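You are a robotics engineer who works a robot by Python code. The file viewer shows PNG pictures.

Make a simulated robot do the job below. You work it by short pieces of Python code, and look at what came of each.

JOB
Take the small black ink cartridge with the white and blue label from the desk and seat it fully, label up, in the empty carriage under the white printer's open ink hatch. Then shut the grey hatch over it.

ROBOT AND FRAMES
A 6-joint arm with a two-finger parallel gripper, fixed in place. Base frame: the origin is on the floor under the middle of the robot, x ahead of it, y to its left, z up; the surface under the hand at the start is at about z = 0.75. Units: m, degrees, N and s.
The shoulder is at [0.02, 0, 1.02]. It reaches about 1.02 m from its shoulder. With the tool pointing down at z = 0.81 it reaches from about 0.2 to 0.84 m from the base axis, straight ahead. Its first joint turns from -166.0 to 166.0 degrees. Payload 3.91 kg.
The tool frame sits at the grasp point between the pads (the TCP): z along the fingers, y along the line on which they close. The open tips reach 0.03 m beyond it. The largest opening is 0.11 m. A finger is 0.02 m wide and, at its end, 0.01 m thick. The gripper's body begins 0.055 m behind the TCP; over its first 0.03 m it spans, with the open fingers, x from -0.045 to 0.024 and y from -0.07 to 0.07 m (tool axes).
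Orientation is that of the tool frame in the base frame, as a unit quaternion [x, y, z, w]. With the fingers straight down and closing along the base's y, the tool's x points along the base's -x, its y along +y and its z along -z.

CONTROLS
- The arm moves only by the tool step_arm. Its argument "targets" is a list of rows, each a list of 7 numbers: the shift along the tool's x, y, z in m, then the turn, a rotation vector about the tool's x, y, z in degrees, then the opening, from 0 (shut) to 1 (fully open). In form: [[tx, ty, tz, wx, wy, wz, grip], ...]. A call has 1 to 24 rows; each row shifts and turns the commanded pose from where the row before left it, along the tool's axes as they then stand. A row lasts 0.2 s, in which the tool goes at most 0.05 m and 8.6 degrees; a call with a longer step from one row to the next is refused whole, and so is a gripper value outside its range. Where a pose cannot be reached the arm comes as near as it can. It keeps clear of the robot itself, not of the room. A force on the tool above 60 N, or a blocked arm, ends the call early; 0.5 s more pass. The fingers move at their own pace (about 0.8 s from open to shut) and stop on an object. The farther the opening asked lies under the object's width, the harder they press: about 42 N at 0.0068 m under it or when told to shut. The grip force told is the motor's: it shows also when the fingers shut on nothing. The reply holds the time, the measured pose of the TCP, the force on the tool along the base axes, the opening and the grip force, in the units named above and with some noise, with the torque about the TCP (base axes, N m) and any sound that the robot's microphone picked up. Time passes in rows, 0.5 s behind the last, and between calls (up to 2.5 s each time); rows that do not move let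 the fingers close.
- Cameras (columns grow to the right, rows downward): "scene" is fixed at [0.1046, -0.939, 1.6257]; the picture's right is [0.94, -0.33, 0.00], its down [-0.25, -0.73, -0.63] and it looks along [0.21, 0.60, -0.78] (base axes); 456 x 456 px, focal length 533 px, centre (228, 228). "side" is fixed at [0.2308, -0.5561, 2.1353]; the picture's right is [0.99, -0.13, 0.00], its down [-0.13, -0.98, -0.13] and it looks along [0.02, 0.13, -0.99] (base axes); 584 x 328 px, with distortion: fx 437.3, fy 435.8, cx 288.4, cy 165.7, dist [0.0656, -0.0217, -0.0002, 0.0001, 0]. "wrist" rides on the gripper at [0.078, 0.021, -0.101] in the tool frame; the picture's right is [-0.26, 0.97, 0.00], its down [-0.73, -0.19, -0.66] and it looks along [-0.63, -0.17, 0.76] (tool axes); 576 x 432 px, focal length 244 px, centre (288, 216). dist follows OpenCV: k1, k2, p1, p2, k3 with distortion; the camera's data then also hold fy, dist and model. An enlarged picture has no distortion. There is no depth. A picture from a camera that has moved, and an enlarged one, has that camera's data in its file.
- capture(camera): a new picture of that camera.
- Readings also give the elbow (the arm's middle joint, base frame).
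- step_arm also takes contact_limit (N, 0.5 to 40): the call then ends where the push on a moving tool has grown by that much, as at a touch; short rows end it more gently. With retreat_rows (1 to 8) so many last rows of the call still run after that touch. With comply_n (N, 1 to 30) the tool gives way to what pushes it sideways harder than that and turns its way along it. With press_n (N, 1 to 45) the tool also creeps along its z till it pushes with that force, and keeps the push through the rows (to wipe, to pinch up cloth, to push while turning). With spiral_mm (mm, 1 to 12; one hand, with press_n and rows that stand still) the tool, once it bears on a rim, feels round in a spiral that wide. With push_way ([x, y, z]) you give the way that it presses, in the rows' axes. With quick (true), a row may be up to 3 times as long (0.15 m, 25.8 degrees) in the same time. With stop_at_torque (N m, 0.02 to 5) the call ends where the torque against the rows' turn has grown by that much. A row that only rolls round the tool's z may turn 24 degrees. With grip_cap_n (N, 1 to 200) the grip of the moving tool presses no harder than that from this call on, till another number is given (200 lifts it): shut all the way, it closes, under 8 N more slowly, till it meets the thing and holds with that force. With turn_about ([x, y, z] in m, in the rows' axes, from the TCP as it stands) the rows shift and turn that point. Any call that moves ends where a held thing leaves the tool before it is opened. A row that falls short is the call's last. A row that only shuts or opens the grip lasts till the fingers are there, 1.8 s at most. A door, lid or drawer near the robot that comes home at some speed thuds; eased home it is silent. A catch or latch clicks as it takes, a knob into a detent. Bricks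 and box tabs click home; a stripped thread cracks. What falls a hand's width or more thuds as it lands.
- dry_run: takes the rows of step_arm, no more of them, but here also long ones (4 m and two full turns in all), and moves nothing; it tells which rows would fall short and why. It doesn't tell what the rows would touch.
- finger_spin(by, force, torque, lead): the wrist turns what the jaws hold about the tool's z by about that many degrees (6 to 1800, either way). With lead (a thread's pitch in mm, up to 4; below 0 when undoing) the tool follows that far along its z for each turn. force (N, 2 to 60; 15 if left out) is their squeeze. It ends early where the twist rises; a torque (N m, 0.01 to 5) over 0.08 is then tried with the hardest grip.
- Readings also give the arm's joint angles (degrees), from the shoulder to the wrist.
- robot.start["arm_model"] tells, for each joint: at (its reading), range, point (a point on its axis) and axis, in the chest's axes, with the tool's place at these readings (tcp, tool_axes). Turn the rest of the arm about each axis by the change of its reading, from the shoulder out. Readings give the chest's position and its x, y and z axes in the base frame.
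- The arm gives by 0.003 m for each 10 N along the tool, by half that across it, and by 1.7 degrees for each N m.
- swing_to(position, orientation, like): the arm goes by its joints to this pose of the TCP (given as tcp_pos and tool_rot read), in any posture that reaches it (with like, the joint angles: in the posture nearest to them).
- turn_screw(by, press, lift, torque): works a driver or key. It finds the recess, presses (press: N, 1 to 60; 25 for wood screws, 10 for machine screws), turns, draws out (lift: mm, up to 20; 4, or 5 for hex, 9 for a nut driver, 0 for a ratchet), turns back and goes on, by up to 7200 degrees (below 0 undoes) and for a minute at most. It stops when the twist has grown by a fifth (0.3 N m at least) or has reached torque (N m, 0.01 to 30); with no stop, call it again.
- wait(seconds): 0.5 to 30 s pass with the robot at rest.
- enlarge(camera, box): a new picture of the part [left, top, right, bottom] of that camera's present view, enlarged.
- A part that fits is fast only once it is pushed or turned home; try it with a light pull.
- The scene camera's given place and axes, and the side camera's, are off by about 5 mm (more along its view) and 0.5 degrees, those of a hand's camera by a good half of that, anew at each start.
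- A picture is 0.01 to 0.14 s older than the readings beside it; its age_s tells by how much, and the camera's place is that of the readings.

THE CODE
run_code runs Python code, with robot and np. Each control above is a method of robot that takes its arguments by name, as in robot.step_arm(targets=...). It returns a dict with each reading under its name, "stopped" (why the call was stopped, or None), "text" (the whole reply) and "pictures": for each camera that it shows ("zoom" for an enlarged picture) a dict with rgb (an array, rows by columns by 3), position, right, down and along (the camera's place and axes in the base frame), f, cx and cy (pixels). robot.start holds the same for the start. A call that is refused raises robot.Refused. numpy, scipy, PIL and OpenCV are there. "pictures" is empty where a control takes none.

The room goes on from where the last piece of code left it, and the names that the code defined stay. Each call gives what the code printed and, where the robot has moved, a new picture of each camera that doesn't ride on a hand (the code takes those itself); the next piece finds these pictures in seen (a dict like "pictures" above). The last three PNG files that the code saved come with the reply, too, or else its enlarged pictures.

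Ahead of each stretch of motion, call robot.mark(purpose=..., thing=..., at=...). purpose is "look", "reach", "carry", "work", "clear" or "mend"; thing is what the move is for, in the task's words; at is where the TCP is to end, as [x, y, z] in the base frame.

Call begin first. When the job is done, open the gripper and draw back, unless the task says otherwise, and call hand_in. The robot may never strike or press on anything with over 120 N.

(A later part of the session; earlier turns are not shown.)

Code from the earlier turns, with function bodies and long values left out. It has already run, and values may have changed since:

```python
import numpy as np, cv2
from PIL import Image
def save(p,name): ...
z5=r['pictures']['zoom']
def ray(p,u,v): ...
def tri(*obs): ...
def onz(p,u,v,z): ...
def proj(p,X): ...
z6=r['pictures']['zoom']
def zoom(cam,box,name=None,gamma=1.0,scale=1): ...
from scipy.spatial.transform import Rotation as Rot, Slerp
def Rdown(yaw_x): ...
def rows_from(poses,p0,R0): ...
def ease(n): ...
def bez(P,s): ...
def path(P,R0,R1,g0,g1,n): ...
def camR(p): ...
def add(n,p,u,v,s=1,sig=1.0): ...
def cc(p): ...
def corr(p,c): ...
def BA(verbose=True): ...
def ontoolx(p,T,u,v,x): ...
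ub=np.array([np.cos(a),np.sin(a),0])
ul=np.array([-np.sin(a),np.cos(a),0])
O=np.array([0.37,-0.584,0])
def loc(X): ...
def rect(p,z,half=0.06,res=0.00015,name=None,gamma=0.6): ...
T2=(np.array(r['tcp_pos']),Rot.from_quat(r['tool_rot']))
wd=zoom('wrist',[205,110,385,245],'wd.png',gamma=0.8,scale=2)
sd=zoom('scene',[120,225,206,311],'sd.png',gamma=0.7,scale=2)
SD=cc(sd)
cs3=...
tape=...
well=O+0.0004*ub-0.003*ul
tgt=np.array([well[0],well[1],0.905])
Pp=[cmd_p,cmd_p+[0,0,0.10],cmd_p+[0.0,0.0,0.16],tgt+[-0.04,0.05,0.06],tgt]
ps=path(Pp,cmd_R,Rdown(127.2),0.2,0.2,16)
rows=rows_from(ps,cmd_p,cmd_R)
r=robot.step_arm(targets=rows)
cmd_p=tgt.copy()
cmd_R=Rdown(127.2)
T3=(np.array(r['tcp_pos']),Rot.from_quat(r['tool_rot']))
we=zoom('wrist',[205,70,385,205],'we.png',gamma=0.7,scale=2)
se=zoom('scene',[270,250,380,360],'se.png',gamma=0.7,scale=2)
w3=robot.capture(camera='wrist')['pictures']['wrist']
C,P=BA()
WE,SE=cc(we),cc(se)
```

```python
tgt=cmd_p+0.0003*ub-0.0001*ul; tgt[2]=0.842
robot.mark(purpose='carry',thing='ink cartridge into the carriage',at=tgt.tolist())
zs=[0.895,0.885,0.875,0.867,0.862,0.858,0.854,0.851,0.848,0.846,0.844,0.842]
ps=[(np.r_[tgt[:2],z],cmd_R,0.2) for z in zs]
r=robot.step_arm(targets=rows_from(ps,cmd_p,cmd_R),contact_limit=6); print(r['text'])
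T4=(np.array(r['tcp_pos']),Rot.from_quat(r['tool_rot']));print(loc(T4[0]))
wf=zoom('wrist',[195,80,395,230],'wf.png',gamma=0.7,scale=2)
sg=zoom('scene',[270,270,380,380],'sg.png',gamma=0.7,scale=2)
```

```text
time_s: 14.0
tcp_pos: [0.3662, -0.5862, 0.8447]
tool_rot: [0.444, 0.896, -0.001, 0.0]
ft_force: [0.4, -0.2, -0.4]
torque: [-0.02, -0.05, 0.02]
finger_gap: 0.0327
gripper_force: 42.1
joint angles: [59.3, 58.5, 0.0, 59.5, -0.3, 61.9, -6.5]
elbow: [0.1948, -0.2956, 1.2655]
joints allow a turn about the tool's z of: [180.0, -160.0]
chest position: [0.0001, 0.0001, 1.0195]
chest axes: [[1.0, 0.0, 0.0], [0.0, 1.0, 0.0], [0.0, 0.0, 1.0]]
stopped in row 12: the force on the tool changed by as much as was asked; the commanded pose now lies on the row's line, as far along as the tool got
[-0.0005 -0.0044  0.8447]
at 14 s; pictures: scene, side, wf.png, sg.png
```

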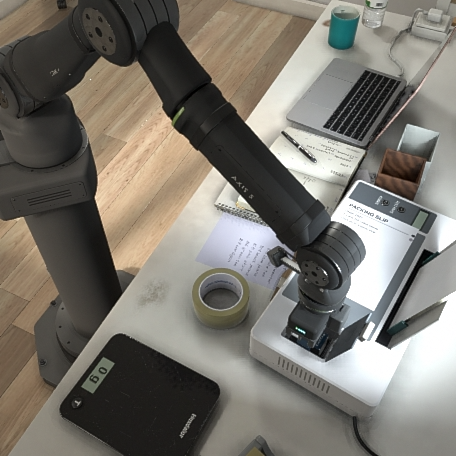

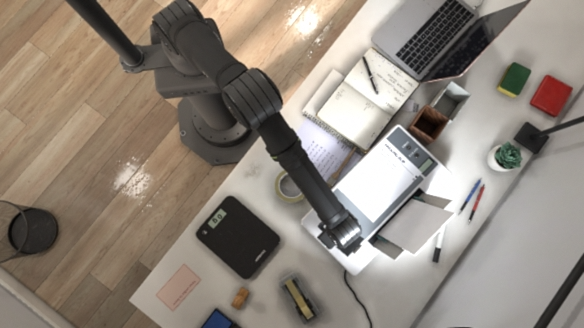

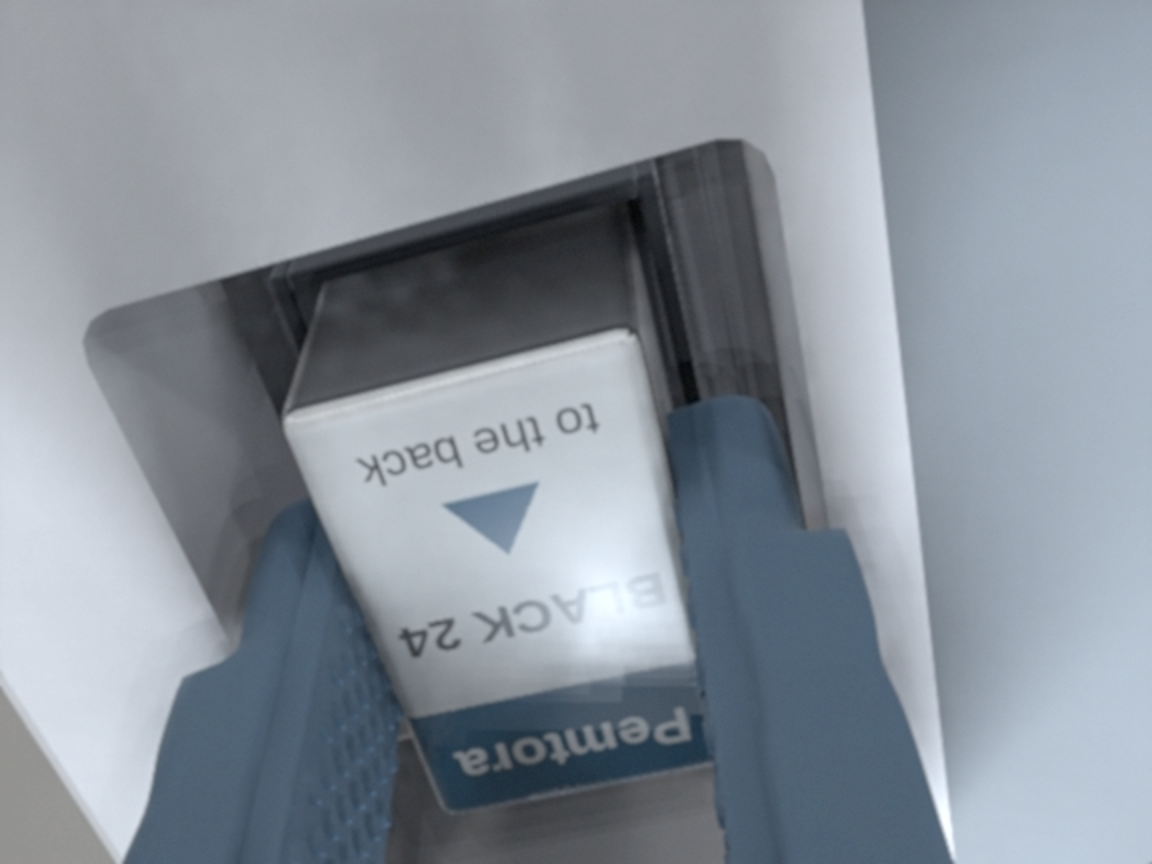

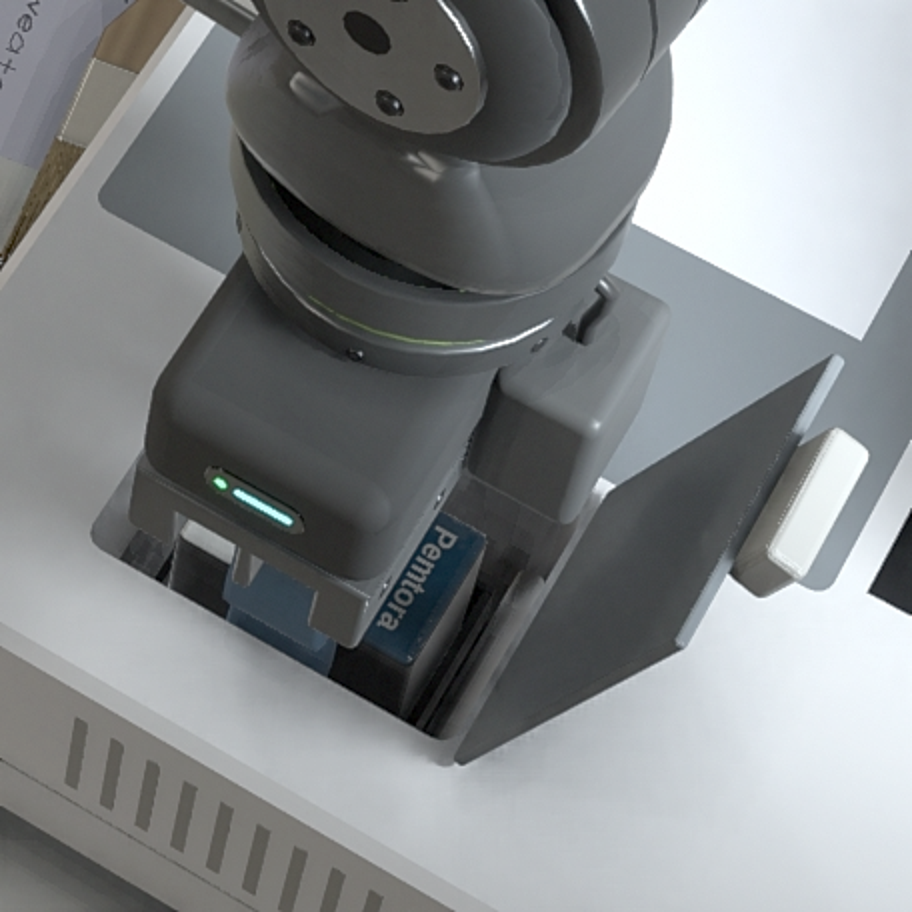

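```python
robot.mark(purpose='work',thing='press the ink cartridge home',at=[0.3678,-0.5864,0.842])
r=robot.step_arm(targets=[[0,0,0.002,0,0,0,0.2]]*2+[[0,0,0.001,0,0,0,0.2]]*2+[[0,0,0,0,0,0,0.2]]*2,contact_limit=24); print(r['text'])
T5=(np.array(r['tcp_pos']),Rot.from_quat(r['tool_rot']));print(loc(T5[0]))
wg=zoom('wrist',[195,80,395,230],'wg.png',gamma=0.7,scale=2)
sh=zoom('scene',[270,270,380,380],'sh.png',gamma=0.7,scale=2)
print(wf['position'],wg['position'])
```

```text
time_s: 15.3
tcp_pos: [0.3663, -0.5863, 0.8446]
tool_rot: [0.444, 0.896, -0.002, -0.001]
ft_force: [0.1, 2.1, 15.3]
mean force: [-1.7, 2.91, 14.37]
torque: [0.12, 0.11, -0.03]
finger_gap: 0.0327
gripper_force: 42.5
joint angles: [59.3, 58.6, 0.0, 59.4, -0.3, 62.0, -6.4]
elbow: [0.1968, -0.2926, 1.2643]
joints allow a turn about the tool's z of: [180.0, -160.0]
chest position: [-0.0001, 0.0004, 1.0195]
chest axes: [[1.0, 0.0, 0.0002], [0.0, 1.0, -0.0004], [-0.0002, 0.0004, 1.0]]
[-0.0004 -0.0043  0.8446]
[ 0.3353 -0.5099  0.9469] [ 0.3354 -0.51    0.9468]
at 15 s; pictures: scene, side, wg.png, sh.png
```

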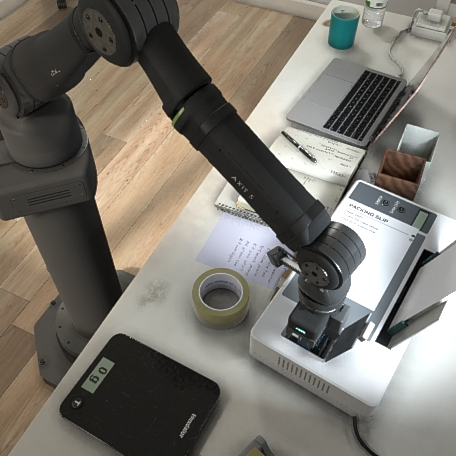

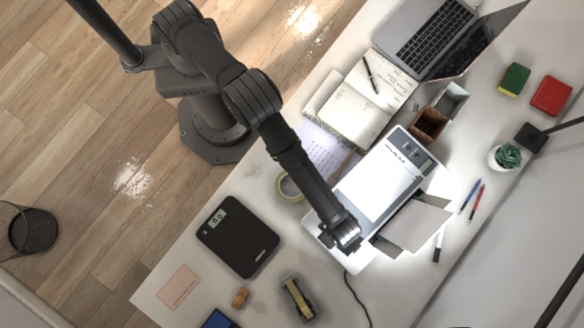

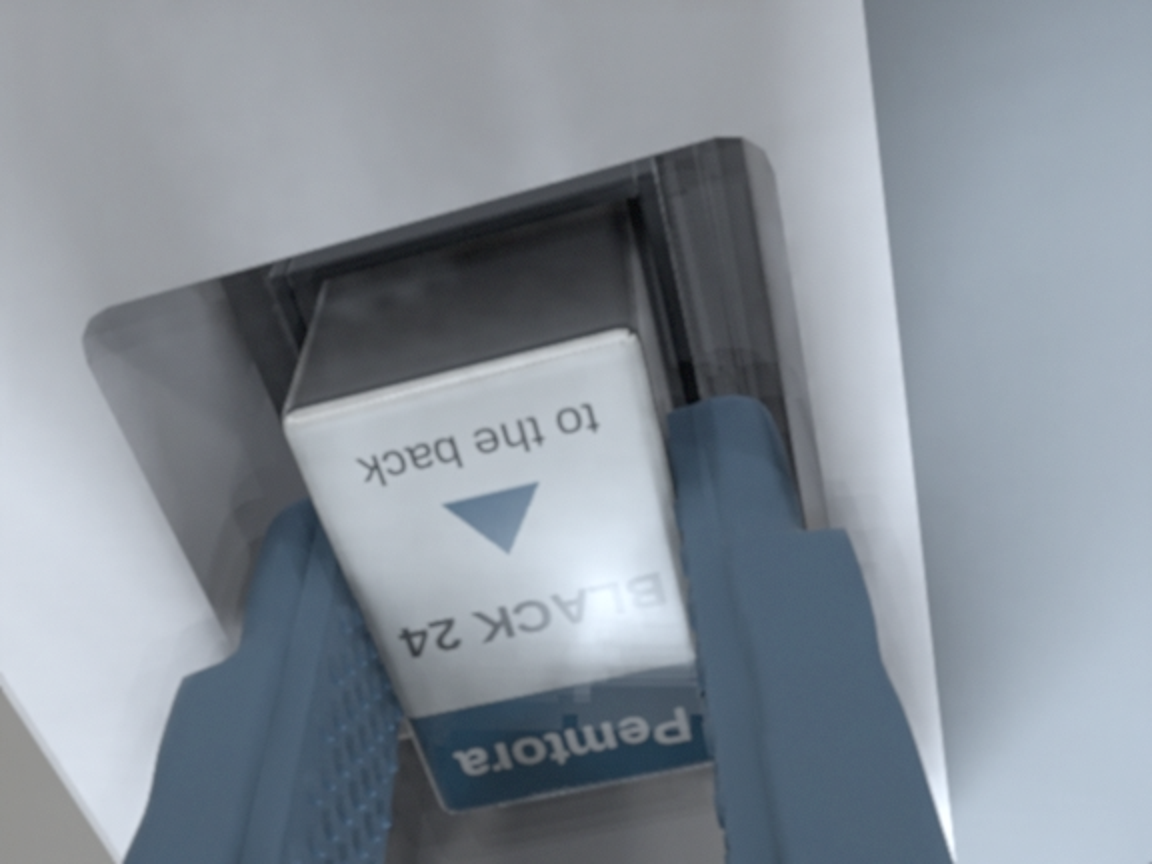

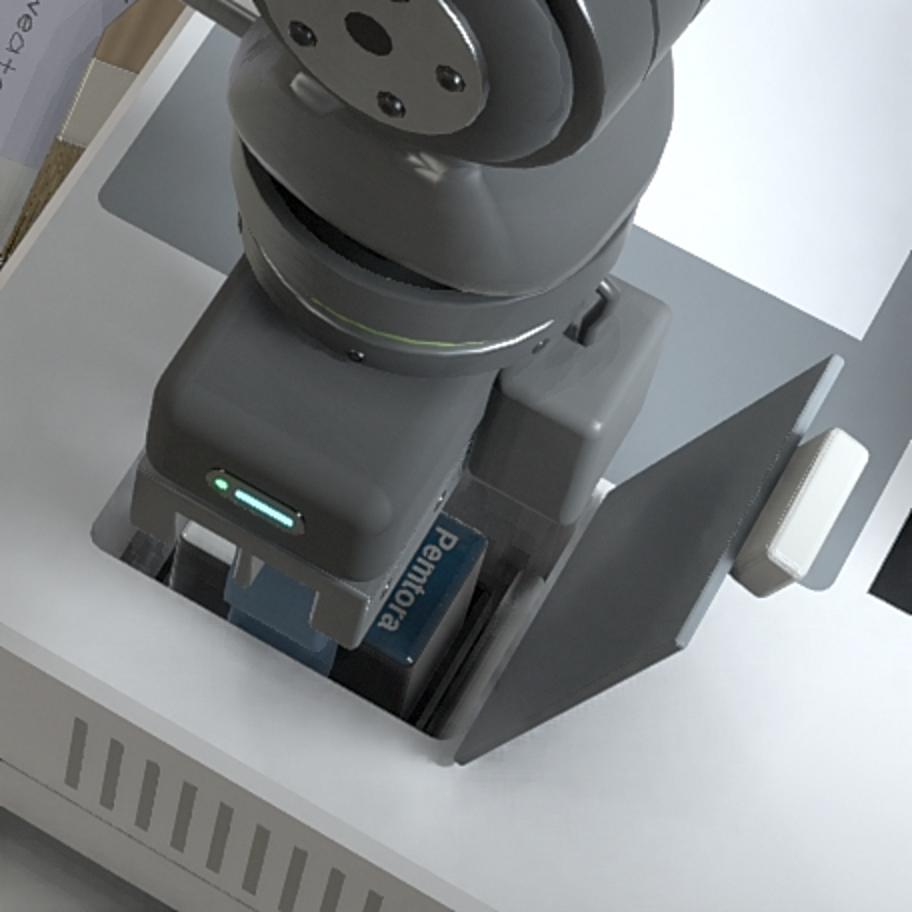

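```python
WG=cc(wg)
print('well edges',[loc(onz(WG,u/2,v/2,0.833)) for u,v in [(778,190),(824,520),(88,365),(225,635),(450,205)]])
print('cart top',[loc(onz(WG,u/2,v/2,0.8295)) for u,v in [(636,327),(282,414),(445,815)]])
print('finger tips',[loc(onz(WG,u/2,v/2,0.8146+dz)) for u,v,dz in [(668,412,0),(768,412,0.003),(803,528,0.026),(270,525,0.003),(240,648,0.025)]])
si=zoom('scene',[340,225,456,360],'si.png',gamma=0.8,scale=2)
di=zoom('side',[345,180,475,270],'di.png',gamma=0.8,scale=2)
sj=zoom('scene',[310,295,386,371],'sj.png',gamma=0.8,scale=2)
```

```text
well edges [array([-0.0354,  0.0281,  0.833 ]), array([-0.0039,  0.0278,  0.833 ]), array([-0.036 , -0.0329,  0.833 ]), array([-0.0059, -0.0328,  0.833 ]), array([-0.041 ,  0.0021,  0.833 ])]
cart top [array([-0.0256,  0.0144,  0.8295]), array([-0.0257, -0.0192,  0.8295]), array([ 0.0266, -0.0198,  0.8295])]
finger tips [array([-0.0092,  0.0149,  0.8146]), array([-0.0082,  0.0249,  0.8176]), array([-0.0084,  0.0254,  0.8406]), array([-0.0087, -0.0293,  0.8176]), array([-0.0082, -0.029 ,  0.8396])]
at 15 s; pictures: si.png, di.png, sj.png
```

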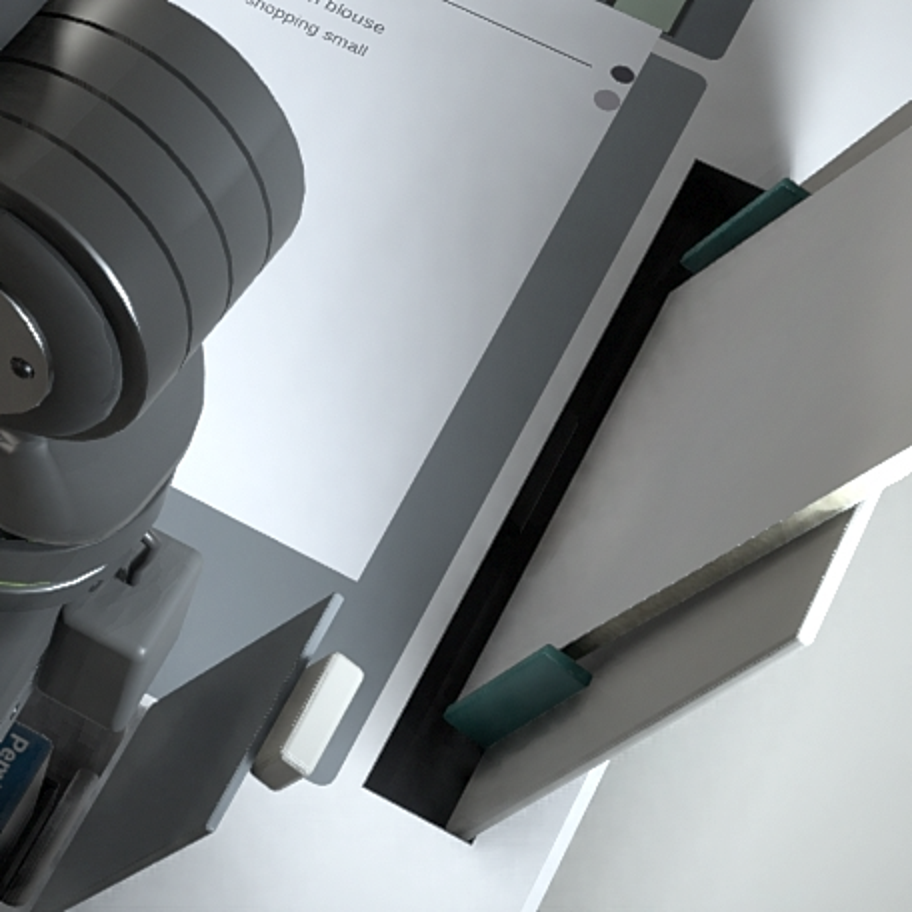

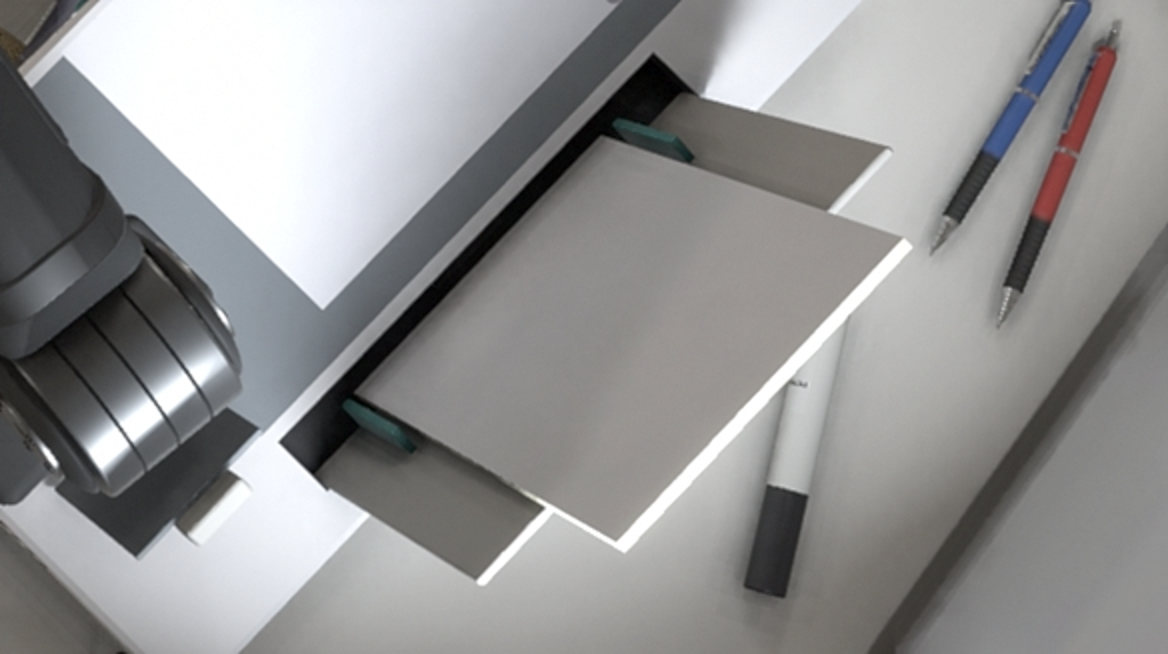

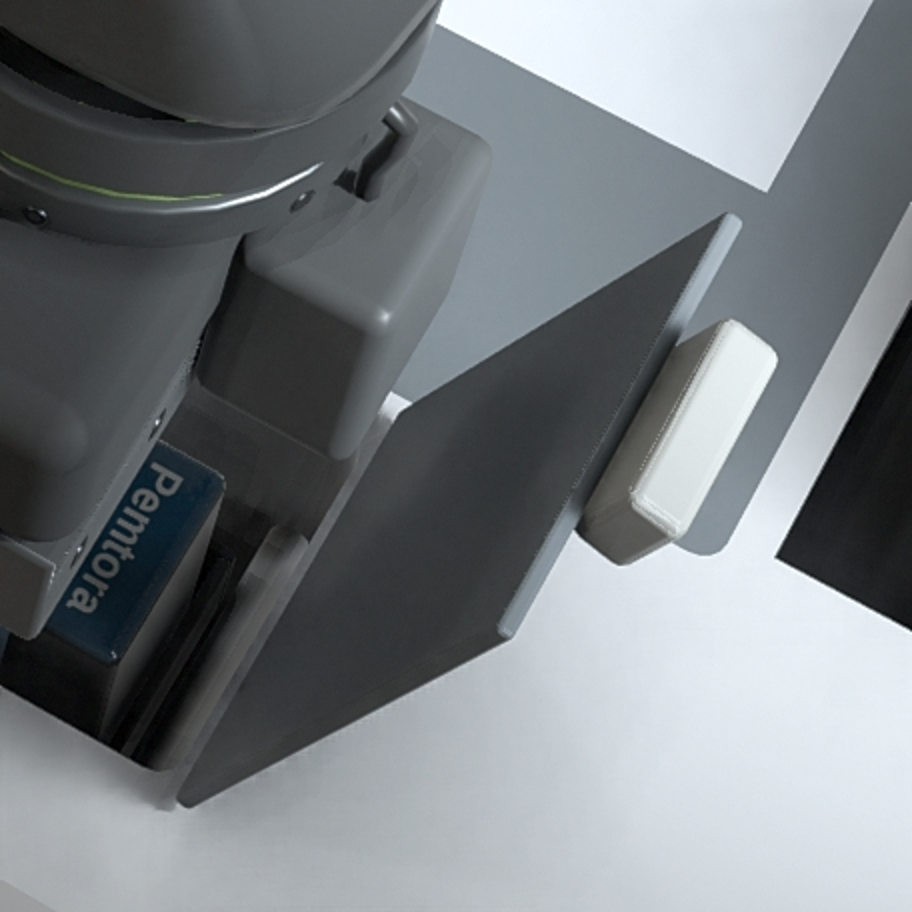

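```python
dj=zoom('side',[350,225,390,265],'dj.png',gamma=0.9,scale=2)
SI,DI,SJ=cc(si),cc(di),cc(sj)
for n,a_,b_ in [('slot FR',(364,787),(279,441)),('slot BR',(472,844),(327,491)),('support top R',(802,642),(480,583)),('guide top',(550,644),(405,432)),('sheet corner',(358,581),(323,309))]:
    X,e=tri((SI,a_[0]/2,a_[1]/2),(DI,b_[0]/2,b_[1]/2));print(n,loc(X),e)
for n,a_,b_ in [('hatch tip L in',(727,211),(260,429)),('hatch tip R in',(498,629),(137,557)),('tab top L out',(781,356),(252,488)),('tab top R out',(679,539),(199,547)),('tab top L in',(729,317),(240,477)),('tab top R in',(629,499),(187,535))]:
    X,e=tri((SJ,a_[0]/2,a_[1]/2),(DI,b_[0]/2,b_[1]/2));print(n,loc(X),e)
def onl(p,u,v,l):
    o,d=ray(p,u,v);t=(l-(o-O)@ul)/(d@ul);return loc(o+t*d)
print('R side l=-0.0362:',[onl(SJ,u/2,v/2,-0.0362) for u,v in [(176,800),(190,809),(498,629),(512,640)]])
print('tab R side l=-0.0175:',[onl(SJ,u/2,v/2,-0.0175) for u,v in [(629,499),(679,539),(622,568),(577,533)]])
print('paper top corner ray',[loc(onz(DI,622/2,550/2,z)) for z in (0.95,1.0,1.05)])
```

```text
slot FR [0.0928 0.0432 0.8303] [0.0002, 0.0002]
slot BR [0.1201 0.0425 0.8317] [0.0003, 0.0003]
support top R [0.1587 0.0447 0.9626] [0.0001, 0.0001]
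guide top [0.1168 0.0757 0.8742] [0.0013, 0.0013]
sheet corner [0.0685 0.0938 0.8317] [0.0003, 0.0003]
hatch tip L in [0.0711 0.0321 0.9179] [0.0, 0.0]
hatch tip R in [ 0.0717 -0.0348  0.9167] [0.0001, 0.0001]
tab top L out [0.0844 0.0142 0.9217] [0.0008, 0.0008]
tab top R out [ 0.0848 -0.0159  0.923 ] [0.0002, 0.0002]
tab top L in [0.0774 0.0134 0.9255] [0.0004, 0.0004]
tab top R in [ 0.0779 -0.0162  0.9263] [0.0, 0.0]
R side l=-0.0362: [array([ 0.0417, -0.0362,  0.837 ]), array([ 0.0438, -0.0362,  0.8368]), array([ 0.0717, -0.0362,  0.9191]), array([ 0.0737, -0.0362,  0.9184])]
tab R side l=-0.0175: [array([ 0.0781, -0.0175,  0.9286]), array([ 0.0851, -0.0175,  0.9259]), array([ 0.0804, -0.0175,  0.9134]), array([ 0.074 , -0.0175,  0.9156])]
paper top corner ray [array([0.1898, 0.0918, 0.95  ]), array([0.1773, 0.084 , 1.    ]), array([0.1648, 0.0762, 1.05  ])]
at 15 s; pictures: dj.png
```

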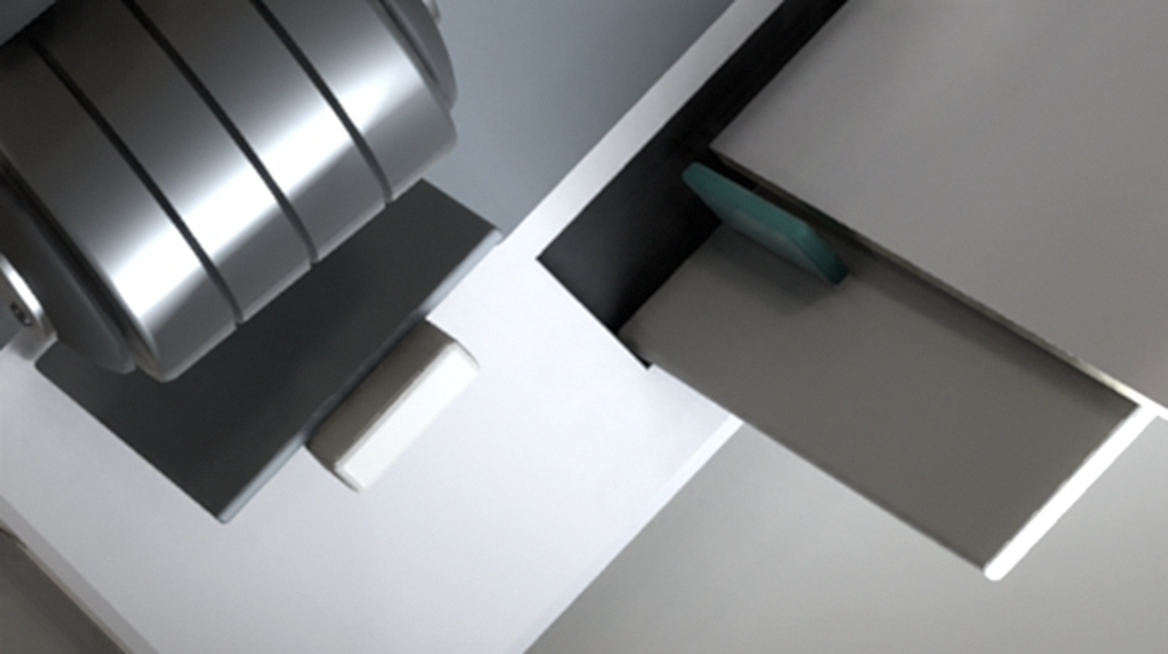

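```python
def W(b,l,z): return O+b*ub+l*ul+np.array([0,0,z])
g_rel=0.0362/0.11
p_now=W(0.0004,-0.003,0.8446)
robot.mark(purpose='clear',thing='ink cartridge',at=W(0.0004,-0.003,0.885).tolist())
rows=[[0,0,-0.0055,0,0,0,0.2],[0,0,0,0,0,0,g_rel],[0,0,0,0,0,0,g_rel]]
r=robot.step_arm(targets=rows); print(r['text'])
ok = r['stopped'] is None and r['finger_gap']>0.035 and np.linalg.norm(r['ft_force'])<4
print(ok)
tgt=W(0.081,-0.0022,0.963)
Pp=[p_now,p_now+[0,0,0.06],p_now+[0,0,0.12],W(0.01,-0.003,0.99),W(0.06,-0.0022,0.985),tgt]
ps=path(Pp,cmd_R,cmd_R,0,0,13)
ps=[(q,Q,g_rel+(0.45-g_rel)*np.clip((q[2]-0.895)/0.05,0,1)) for q,Q,g in ps]
for q,Q,g in ps:
    b,l,z=loc(q);zt_=z-0.03;print(loc(q),round(g,3),'tip gap to hatch',round(0.0417+0.362*(zt_-0.835)-(b+0.01),3) if zt_<0.92 else 'above %.3f'%(zt_-0.918))
if ok:
    robot.mark(purpose='reach',thing='grey hatch',at=tgt.tolist())
    r=robot.step_arm(targets=rows_from(ps,p_now,cmd_R)); print(r['text'])
    cmd_p=tgt.copy()
    T6=(np.array(r['tcp_pos']),Rot.from_quat(r['tool_rot']));print(loc(T6[0]))
    wh=zoom('wrist',[165,0,425,195],'wh.png',gamma=0.8,scale=2)
    wi=zoom('wrist',[220,115,380,235],'wi.png',gamma=0.8,scale=2)
    sk=zoom('scene',[275,265,395,385],'sk.png',gamma=0.7,scale=2)
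```

```text
time_s: 16.2
tcp_pos: [0.3667, -0.5863, 0.8432]
tool_rot: [0.444, 0.896, -0.001, -0.002]
ft_force: [-0.7, 0.7, -0.8]
mean force: [-0.02, 0.44, 0.7]
torque: [-0.03, 0.0, -0.01]
finger_gap: 0.0358
gripper_force: 0.0
joint angles: [59.3, 58.6, 0.0, 59.5, -0.3, 61.9, -6.4]
elbow: [0.1968, -0.2926, 1.2643]
joints allow a turn about the tool's z of: [170.0, -160.0]
chest position: [0.0001, 0.0001, 1.0195]
chest axes: [[1.0, 0.0, 0.0], [0.0, 1.0, 0.0], [0.0, 0.0, 1.0]]
True
[ 0.0004 -0.003   0.849 ] 0.329 tip gap to hatch 0.025
[ 0.0004 -0.003   0.8617] 0.329 tip gap to hatch 0.03
[ 0.0006 -0.003   0.8817] 0.329 tip gap to hatch 0.037
[ 0.0015 -0.003   0.9063] 0.356 tip gap to hatch 0.045
[ 0.0044 -0.003   0.9318] 0.418 tip gap to hatch 0.052
[ 0.0105 -0.0029  0.9539] 0.45 tip gap to hatch above 0.006
[ 0.021  -0.0028  0.9693] 0.45 tip gap to hatch above 0.021
[ 0.0352 -0.0026  0.9769] 0.45 tip gap to hatch above 0.029
[ 0.0508 -0.0024  0.9776] 0.45 tip gap to hatch above 0.030
[ 0.0645 -0.0023  0.9739] 0.45 tip gap to hatch above 0.026
[ 0.0742 -0.0022  0.9687] 0.45 tip gap to hatch above 0.021
[ 0.0794 -0.0022  0.9646] 0.45 tip gap to hatch above 0.017
[ 0.081  -0.0022  0.963 ] 0.45 tip gap to hatch above 0.015
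time_s: 19.1
tcp_pos: [0.4163, -0.6507, 0.9625]
tool_rot: [0.444, 0.896, -0.003, -0.001]
ft_force: [-0.2, -0.6, -0.3]
torque: [0.05, 0.01, 0.0]
finger_gap: 0.0497
gripper_force: 0.1
joint angles: [58.5, 64.2, 0.0, 30.4, -0.3, 85.3, -5.8]
elbow: [0.2084, -0.3096, 1.2331]
joints allow a turn about the tool's z of: [170.0, -160.0]
chest position: [0.0001, 0.0001, 1.0195]
chest axes: [[1.0, 0.0, 0.0], [0.0, 1.0, 0.0], [0.0, 0.0, 1.0]]
[ 0.0811 -0.0034  0.9625]
at 19 s; pictures: scene, side, wh.png, wi.png, sk.png
```

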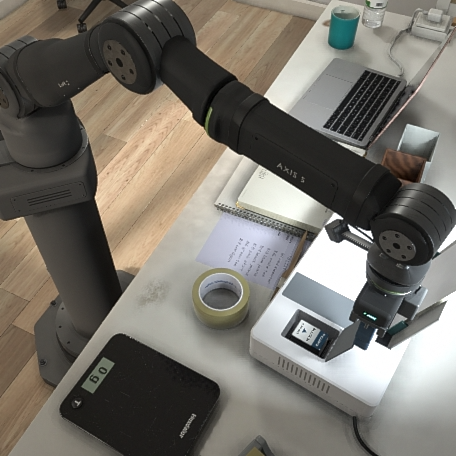

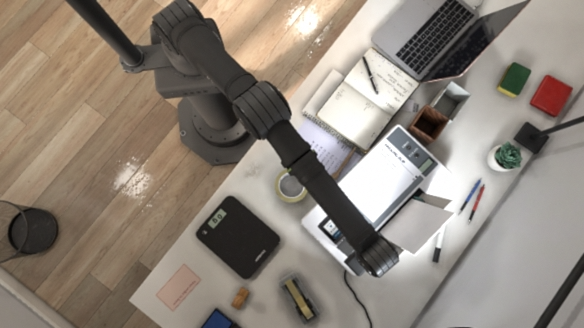

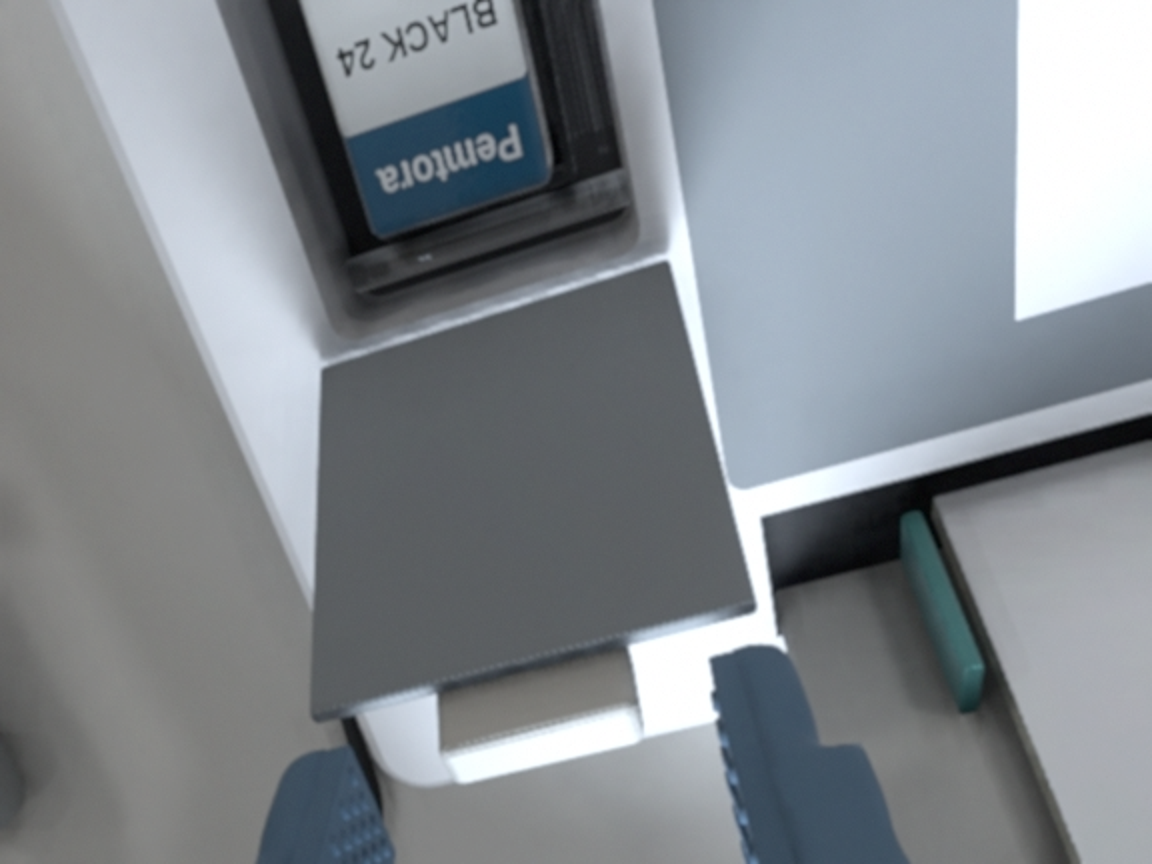

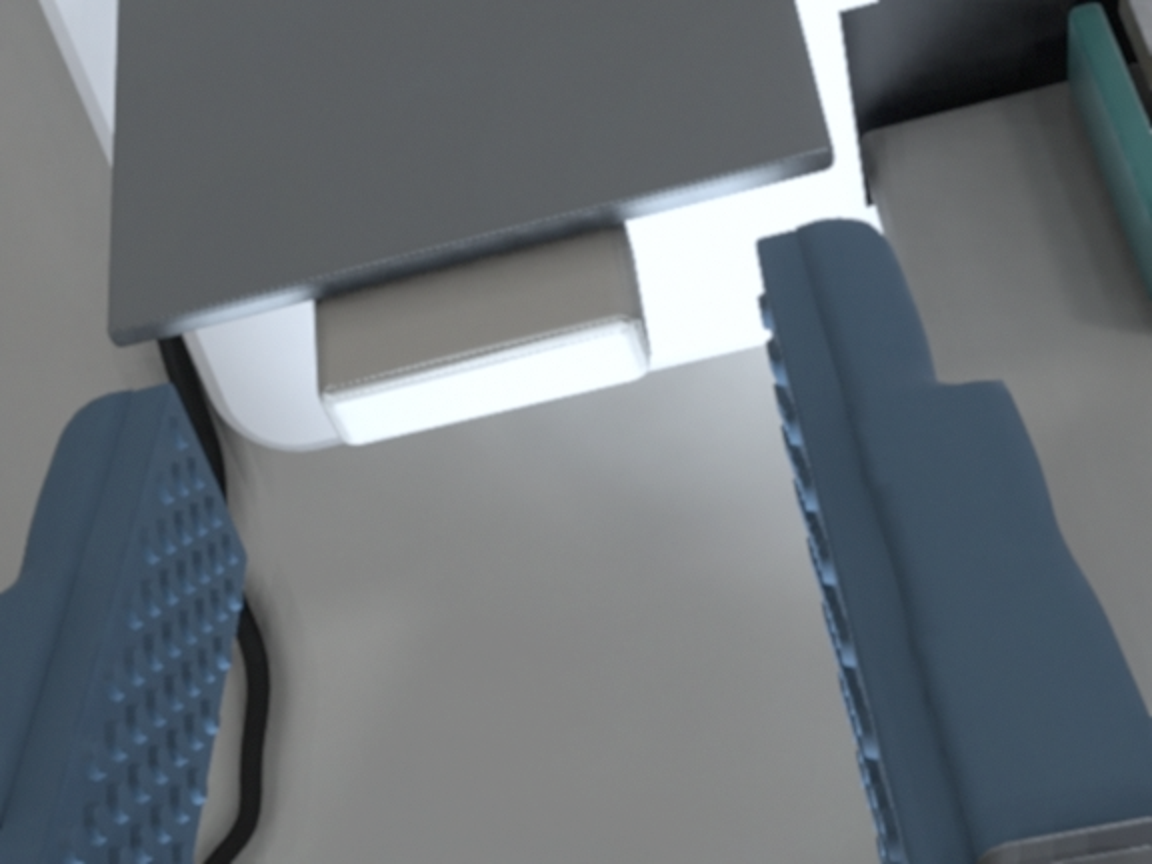

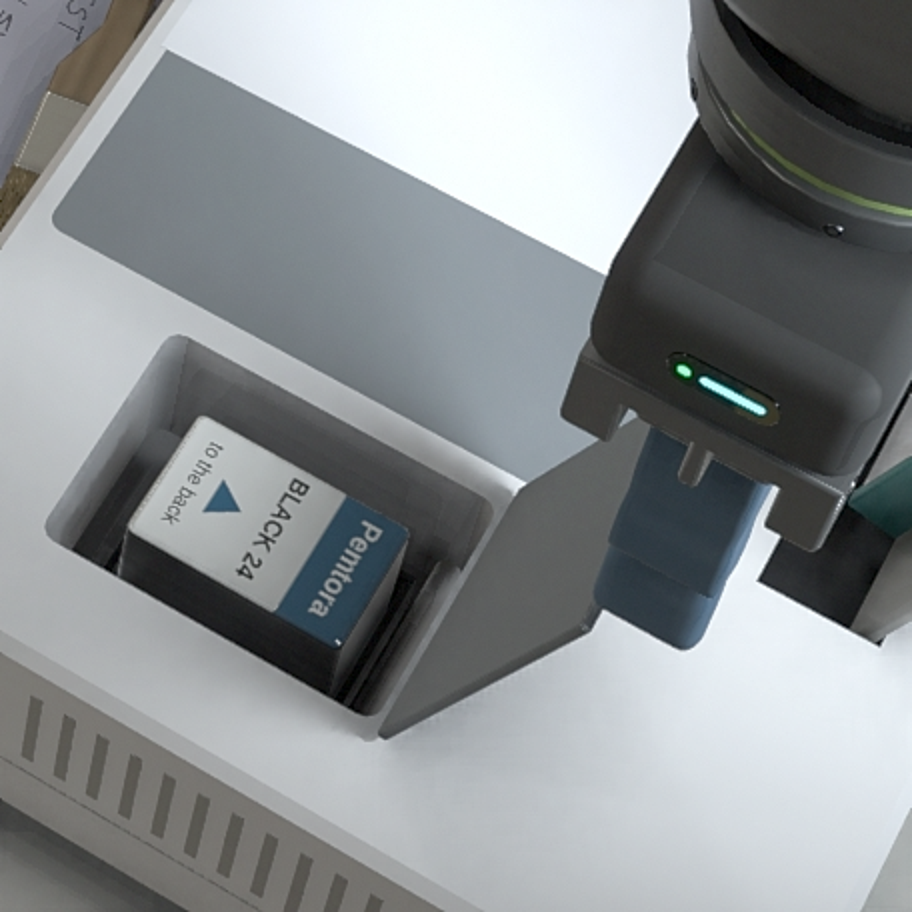

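```python
WH,WI,SK=cc(wh),cc(wi),cc(sk)
h=lambda t:(t[0]/2,t[1]/2)
for n,a_,b_,c_ in [('hatch tip L in',(727,211),(260,429),(832,149)),('hatch tip R in',(498,629),(137,557),(108,330)),('tab top L out',(781,356),(252,488),(651,374)),('tab top R out',(679,539),(199,547),(348,448)),('tab top L in',(729,317),(240,477),(640,315)),('tab top R in',(629,499),(187,535),(320,392))]:
    X,e=tri((SJ,*h(a_)),(DI,*h(b_)),(WI,*h(c_)));X2,e2=tri((SJ,*h(a_)),(WI,*h(c_)));print(n,loc(X),e,loc(X2),e2)
for n,a_,c_ in [('base R',(376,735),(321,368)),('base L',(524,484),(668,260)),('slot',(759,580),(760,518)),('cart bR',(275,612),(343,139)),('cart bL',(347,494),(529,74)),('cart backR',(338,650),(378,241)),('cart backL',(410,533),(553,180))]:
    X,e=tri((SK,*h(a_)),(WH,*h(c_)));print(n,loc(X),e)
print('cart top scene',[loc(onz(SK,u/2,v/2,0.829)) for u,v in [(200,412),(124,529),(338,650),(410,533)]])
def onb(p,u,v,b):
    o,d=ray(p,u,v);t=(b-(o-O)@ub)/(d@ub);return loc(o+t*d)
print('fingers',onb(WI,757/2,240/2,0.071),onb(WI,171/2,382/2,0.071),onb(WI,246/2,560/2,0.091))
print('finger scene',onl(SK,592/2,601/2,-0.036),onl(SK,690/2,654/2,-0.036))
```

```text
hatch tip L in [0.0712 0.0322 0.9182] [0.0003, 0.0001, 0.0004] [0.0713 0.0322 0.9181] [0.0003, 0.0003]
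hatch tip R in [ 0.0716 -0.0355  0.9184] [0.0003, 0.0006, 0.0004] [ 0.0716 -0.0359  0.9184] [0.0, 0.0]
tab top L out [0.0846 0.0132 0.9247] [0.0008, 0.0015, 0.0009] [0.0854 0.0129 0.9246] [0.0002, 0.0002]
tab top R out [ 0.085  -0.0163  0.925 ] [0.0005, 0.0007, 0.0008] [ 0.0854 -0.0165  0.9249] [0.0005, 0.0005]
tab top L in [0.0776 0.0132 0.9267] [0.0004, 0.0008, 0.0006] [0.0781 0.0132 0.9266] [0.0003, 0.0003]
tab top R in [ 0.078  -0.0164  0.927 ] [0.0002, 0.0003, 0.0003] [ 0.0782 -0.0164  0.927 ] [0.0002, 0.0002]
base R [ 0.0416 -0.036   0.8363] [0.0002, 0.0002]
base L [0.0415 0.0319 0.8383] [0.0003, 0.0003]
slot [0.093  0.0422 0.8328] [0.0001, 0.0001]
cart bR [ 0.0101 -0.0196  0.8298] [0.0, 0.0]
cart bL [0.01   0.0143 0.8289] [0.0001, 0.0001]
cart backR [ 0.0256 -0.0194  0.8287] [0.0004, 0.0004]
cart backL [0.0254 0.0144 0.8271] [0.0001, 0.0001]
cart top scene [array([-0.0263,  0.0144,  0.829 ]), array([-0.0263, -0.0197,  0.829 ]), array([ 0.0252, -0.0197,  0.829 ]), array([0.0255, 0.0133, 0.829 ])]
fingers [0.071  0.0244 0.9325] [ 0.071  -0.0271  0.9327] [ 0.091  -0.0276  0.9322]
finger scene [ 0.0718 -0.036   0.9292] [ 0.0915 -0.036   0.9294]
at 19 s; pictures: none, as the robot has not moved
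```

```python
tgt=W(0.0785,-0.0025,0.9508)
robot.mark(purpose='reach',thing='grey hatch',at=tgt.tolist())
ps=path([cmd_p,tgt],cmd_R,cmd_R,0.45,0.36,4)
r=robot.step_arm(targets=rows_from(ps,cmd_p,cmd_R),contact_limit=3); print(r['text'])
if r['stopped'] is None:
    cmd_p=tgt.copy()
    r=robot.step_arm(targets=[[0,0,0,0,0,0,0.0]],grip_cap_n=10); print(r['text'])
T7=(np.array(r['tcp_pos']),Rot.from_quat(r['tool_rot']));print(loc(T7[0]))
wj=zoom('wrist',[220,115,380,235],'wj.png',gamma=0.8,scale=2)
sl_=zoom('scene',[315,290,391,366],'sl.png',gamma=0.7,scale=2)
```

```text
time_s: 20.7
tcp_pos: [0.415, -0.6491, 0.9521]
tool_rot: [0.444, 0.896, -0.002, 0.0]
ft_force: [-0.2, -0.6, 0.6]
torque: [-0.01, -0.03, -0.02]
finger_gap: 0.044
gripper_force: 0.1
joint angles: [58.6, 64.1, 0.0, 32.2, -0.2, 83.6, -5.9]
elbow: [0.2095, -0.3129, 1.2318]
joints allow a turn about the tool's z of: [170.0, -160.0]
chest position: [0.0001, 0.0001, 1.0195]
chest axes: [[1.0, 0.0, 0.0], [0.0, 1.0, 0.0], [0.0, 0.0, 1.0]]
stopped in row 4: the force on the tool changed by as much as was asked; the commanded pose now lies on the row's line, as far along as the tool got
[ 0.0791 -0.0035  0.9521]
at 21 s; pictures: scene, side, wj.png, sl.png
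```

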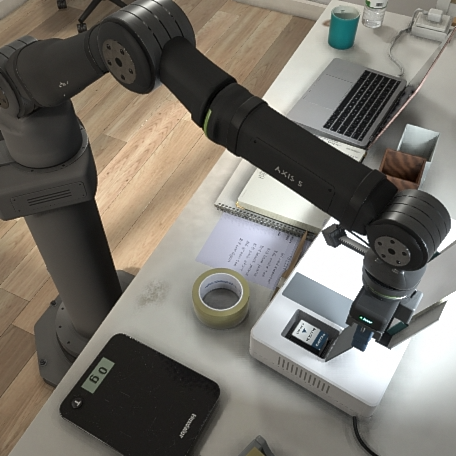

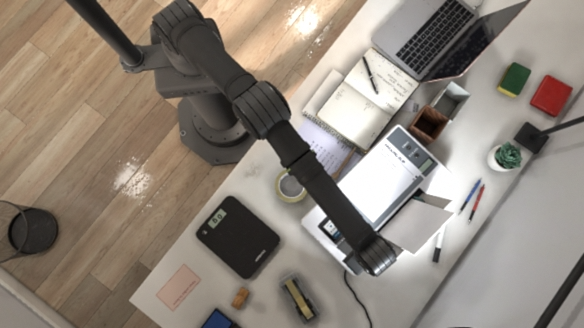

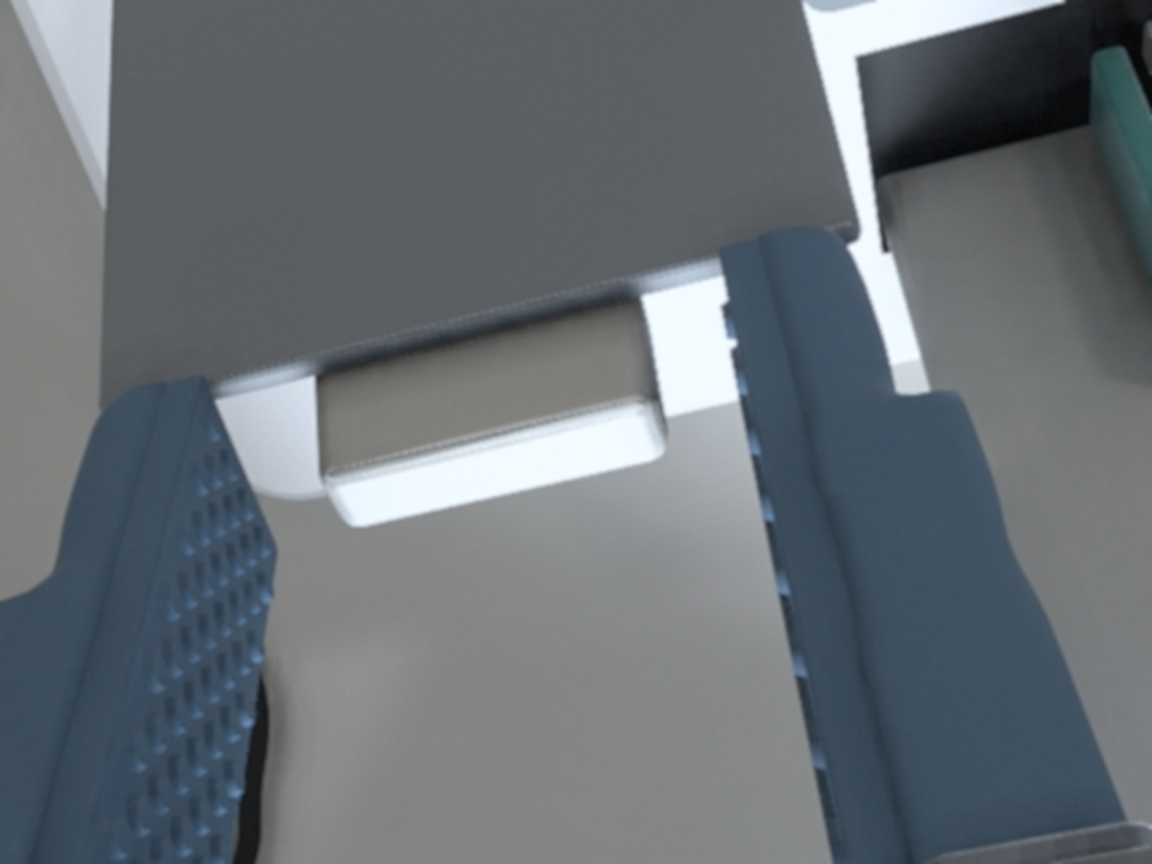

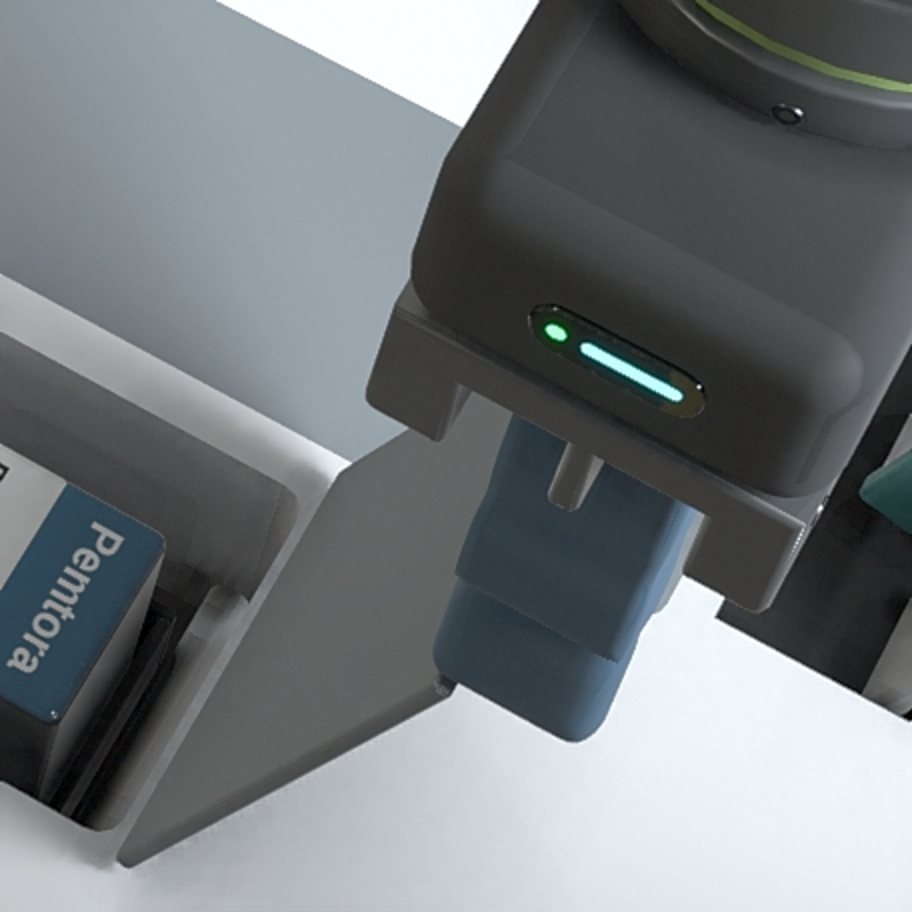

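```python
sm=zoom('scene',[310,295,386,371])
a_=sj['rgb'][270:420,70:330];b_=sm['rgb'][270:420,70:330]
both=np.vstack([a_,b_,np.clip(128+2*(a_.astype(int)-b_.astype(int)),0,255).astype(np.uint8)])
Image.fromarray(both).resize((260*3,450*3),Image.BICUBIC).save('cmp.png')
WJ=cc(wj)
print('hatch corner L',loc(onz(WJ,857/2,225/2,0.9183)),'tab in',loc(onz(WJ,657/2,396/2,0.9268)),loc(onz(WJ,322/2,477/2,0.9268)))
print('finger',onb(WJ,720/2,251/2,0.069),onb(WJ,207/2,375/2,0.069),onb(WJ,277/2,550/2,0.089))
print(wi['position'],wj['position'],loc(wj['position'])-loc(wi['position']))
```

```text
hatch corner L [0.0735 0.0328 0.9183] tab in [0.0803 0.0137 0.9268] [ 0.0809 -0.0165  0.9268]
finger [0.069  0.0212 0.9259] [ 0.069  -0.0229  0.9262] [ 0.089  -0.0239  0.9243]
[ 0.3846 -0.5736  1.0639] [ 0.3839 -0.5729  1.0544] [-0.001  -0.0001 -0.0095]
at 21 s; pictures: cmp.png
```

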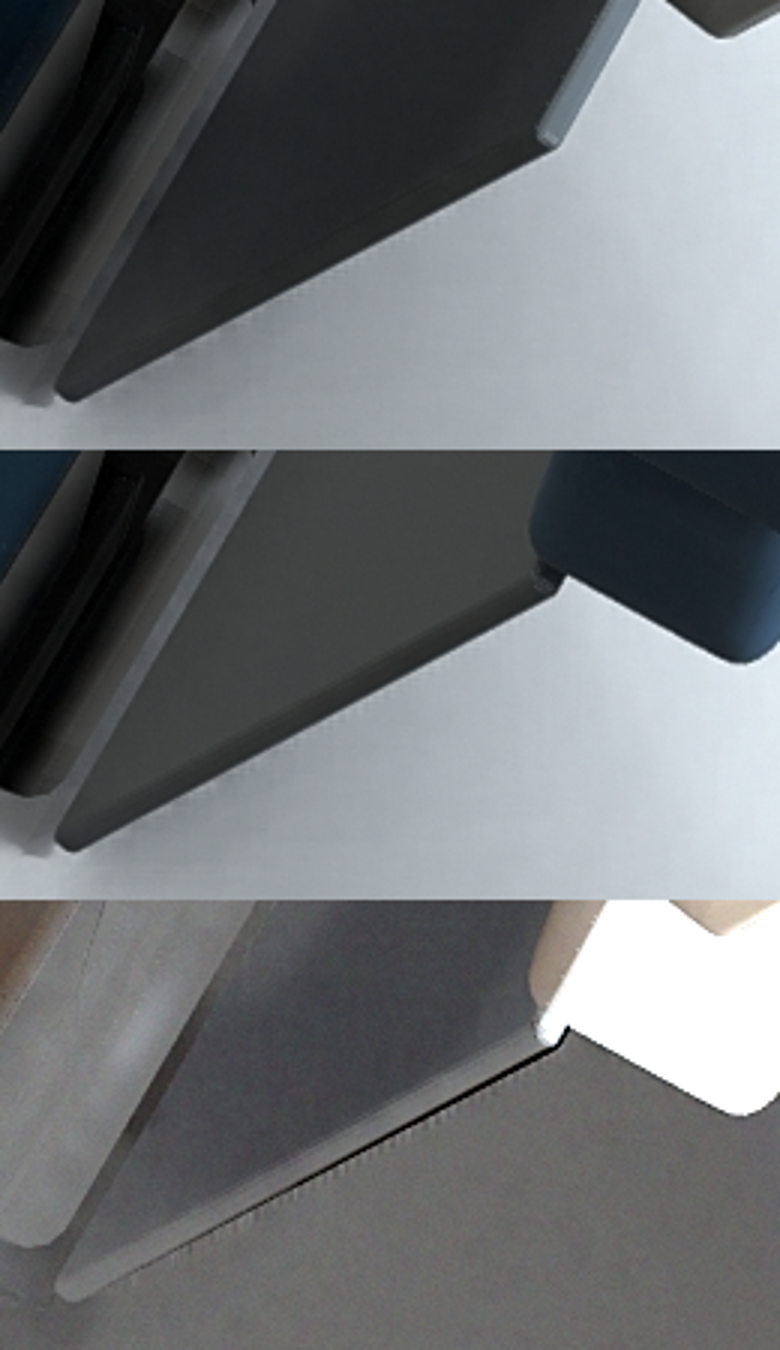

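```python
robot.mark(purpose='reach',thing='grey hatch',at=W(0.079,-0.0025,0.9535).tolist())
r=robot.step_arm(targets=[[0,0,-0.001,0,0,0,0.33],[0,0,0,0,0,0,0.0]],grip_cap_n=10); print(r['text'])
T7=(np.array(r['tcp_pos']),Rot.from_quat(r['tool_rot']));print(loc(T7[0]))
wk=zoom('wrist',[220,115,380,235],'wk.png',gamma=0.8,scale=2)
sl_=zoom('scene',[315,290,391,366],'sl.png',gamma=0.7,scale=2)
```

```text
time_s: 21.9
tcp_pos: [0.4154, -0.6477, 0.9525]
tool_rot: [0.444, 0.896, -0.002, 0.0]
ft_force: [0.0, 0.8, -0.1]
torque: [-0.02, 0.03, -0.03]
finger_gap: 0.0299
gripper_force: 8.9
joint angles: [58.6, 64.0, 0.0, 32.1, -0.1, 83.7, -5.9]
elbow: [0.2095, -0.3129, 1.2318]
joints allow a turn about the tool's z of: [170.0, -160.0]
chest position: [0.0001, 0.0001, 1.0195]
chest axes: [[1.0, 0.0, 0.0], [0.0, 1.0, 0.0], [0.0, 0.0, 1.0]]
[ 0.0782 -0.0024  0.9525]
at 22 s; pictures: scene, side, wk.png, sl.png
```

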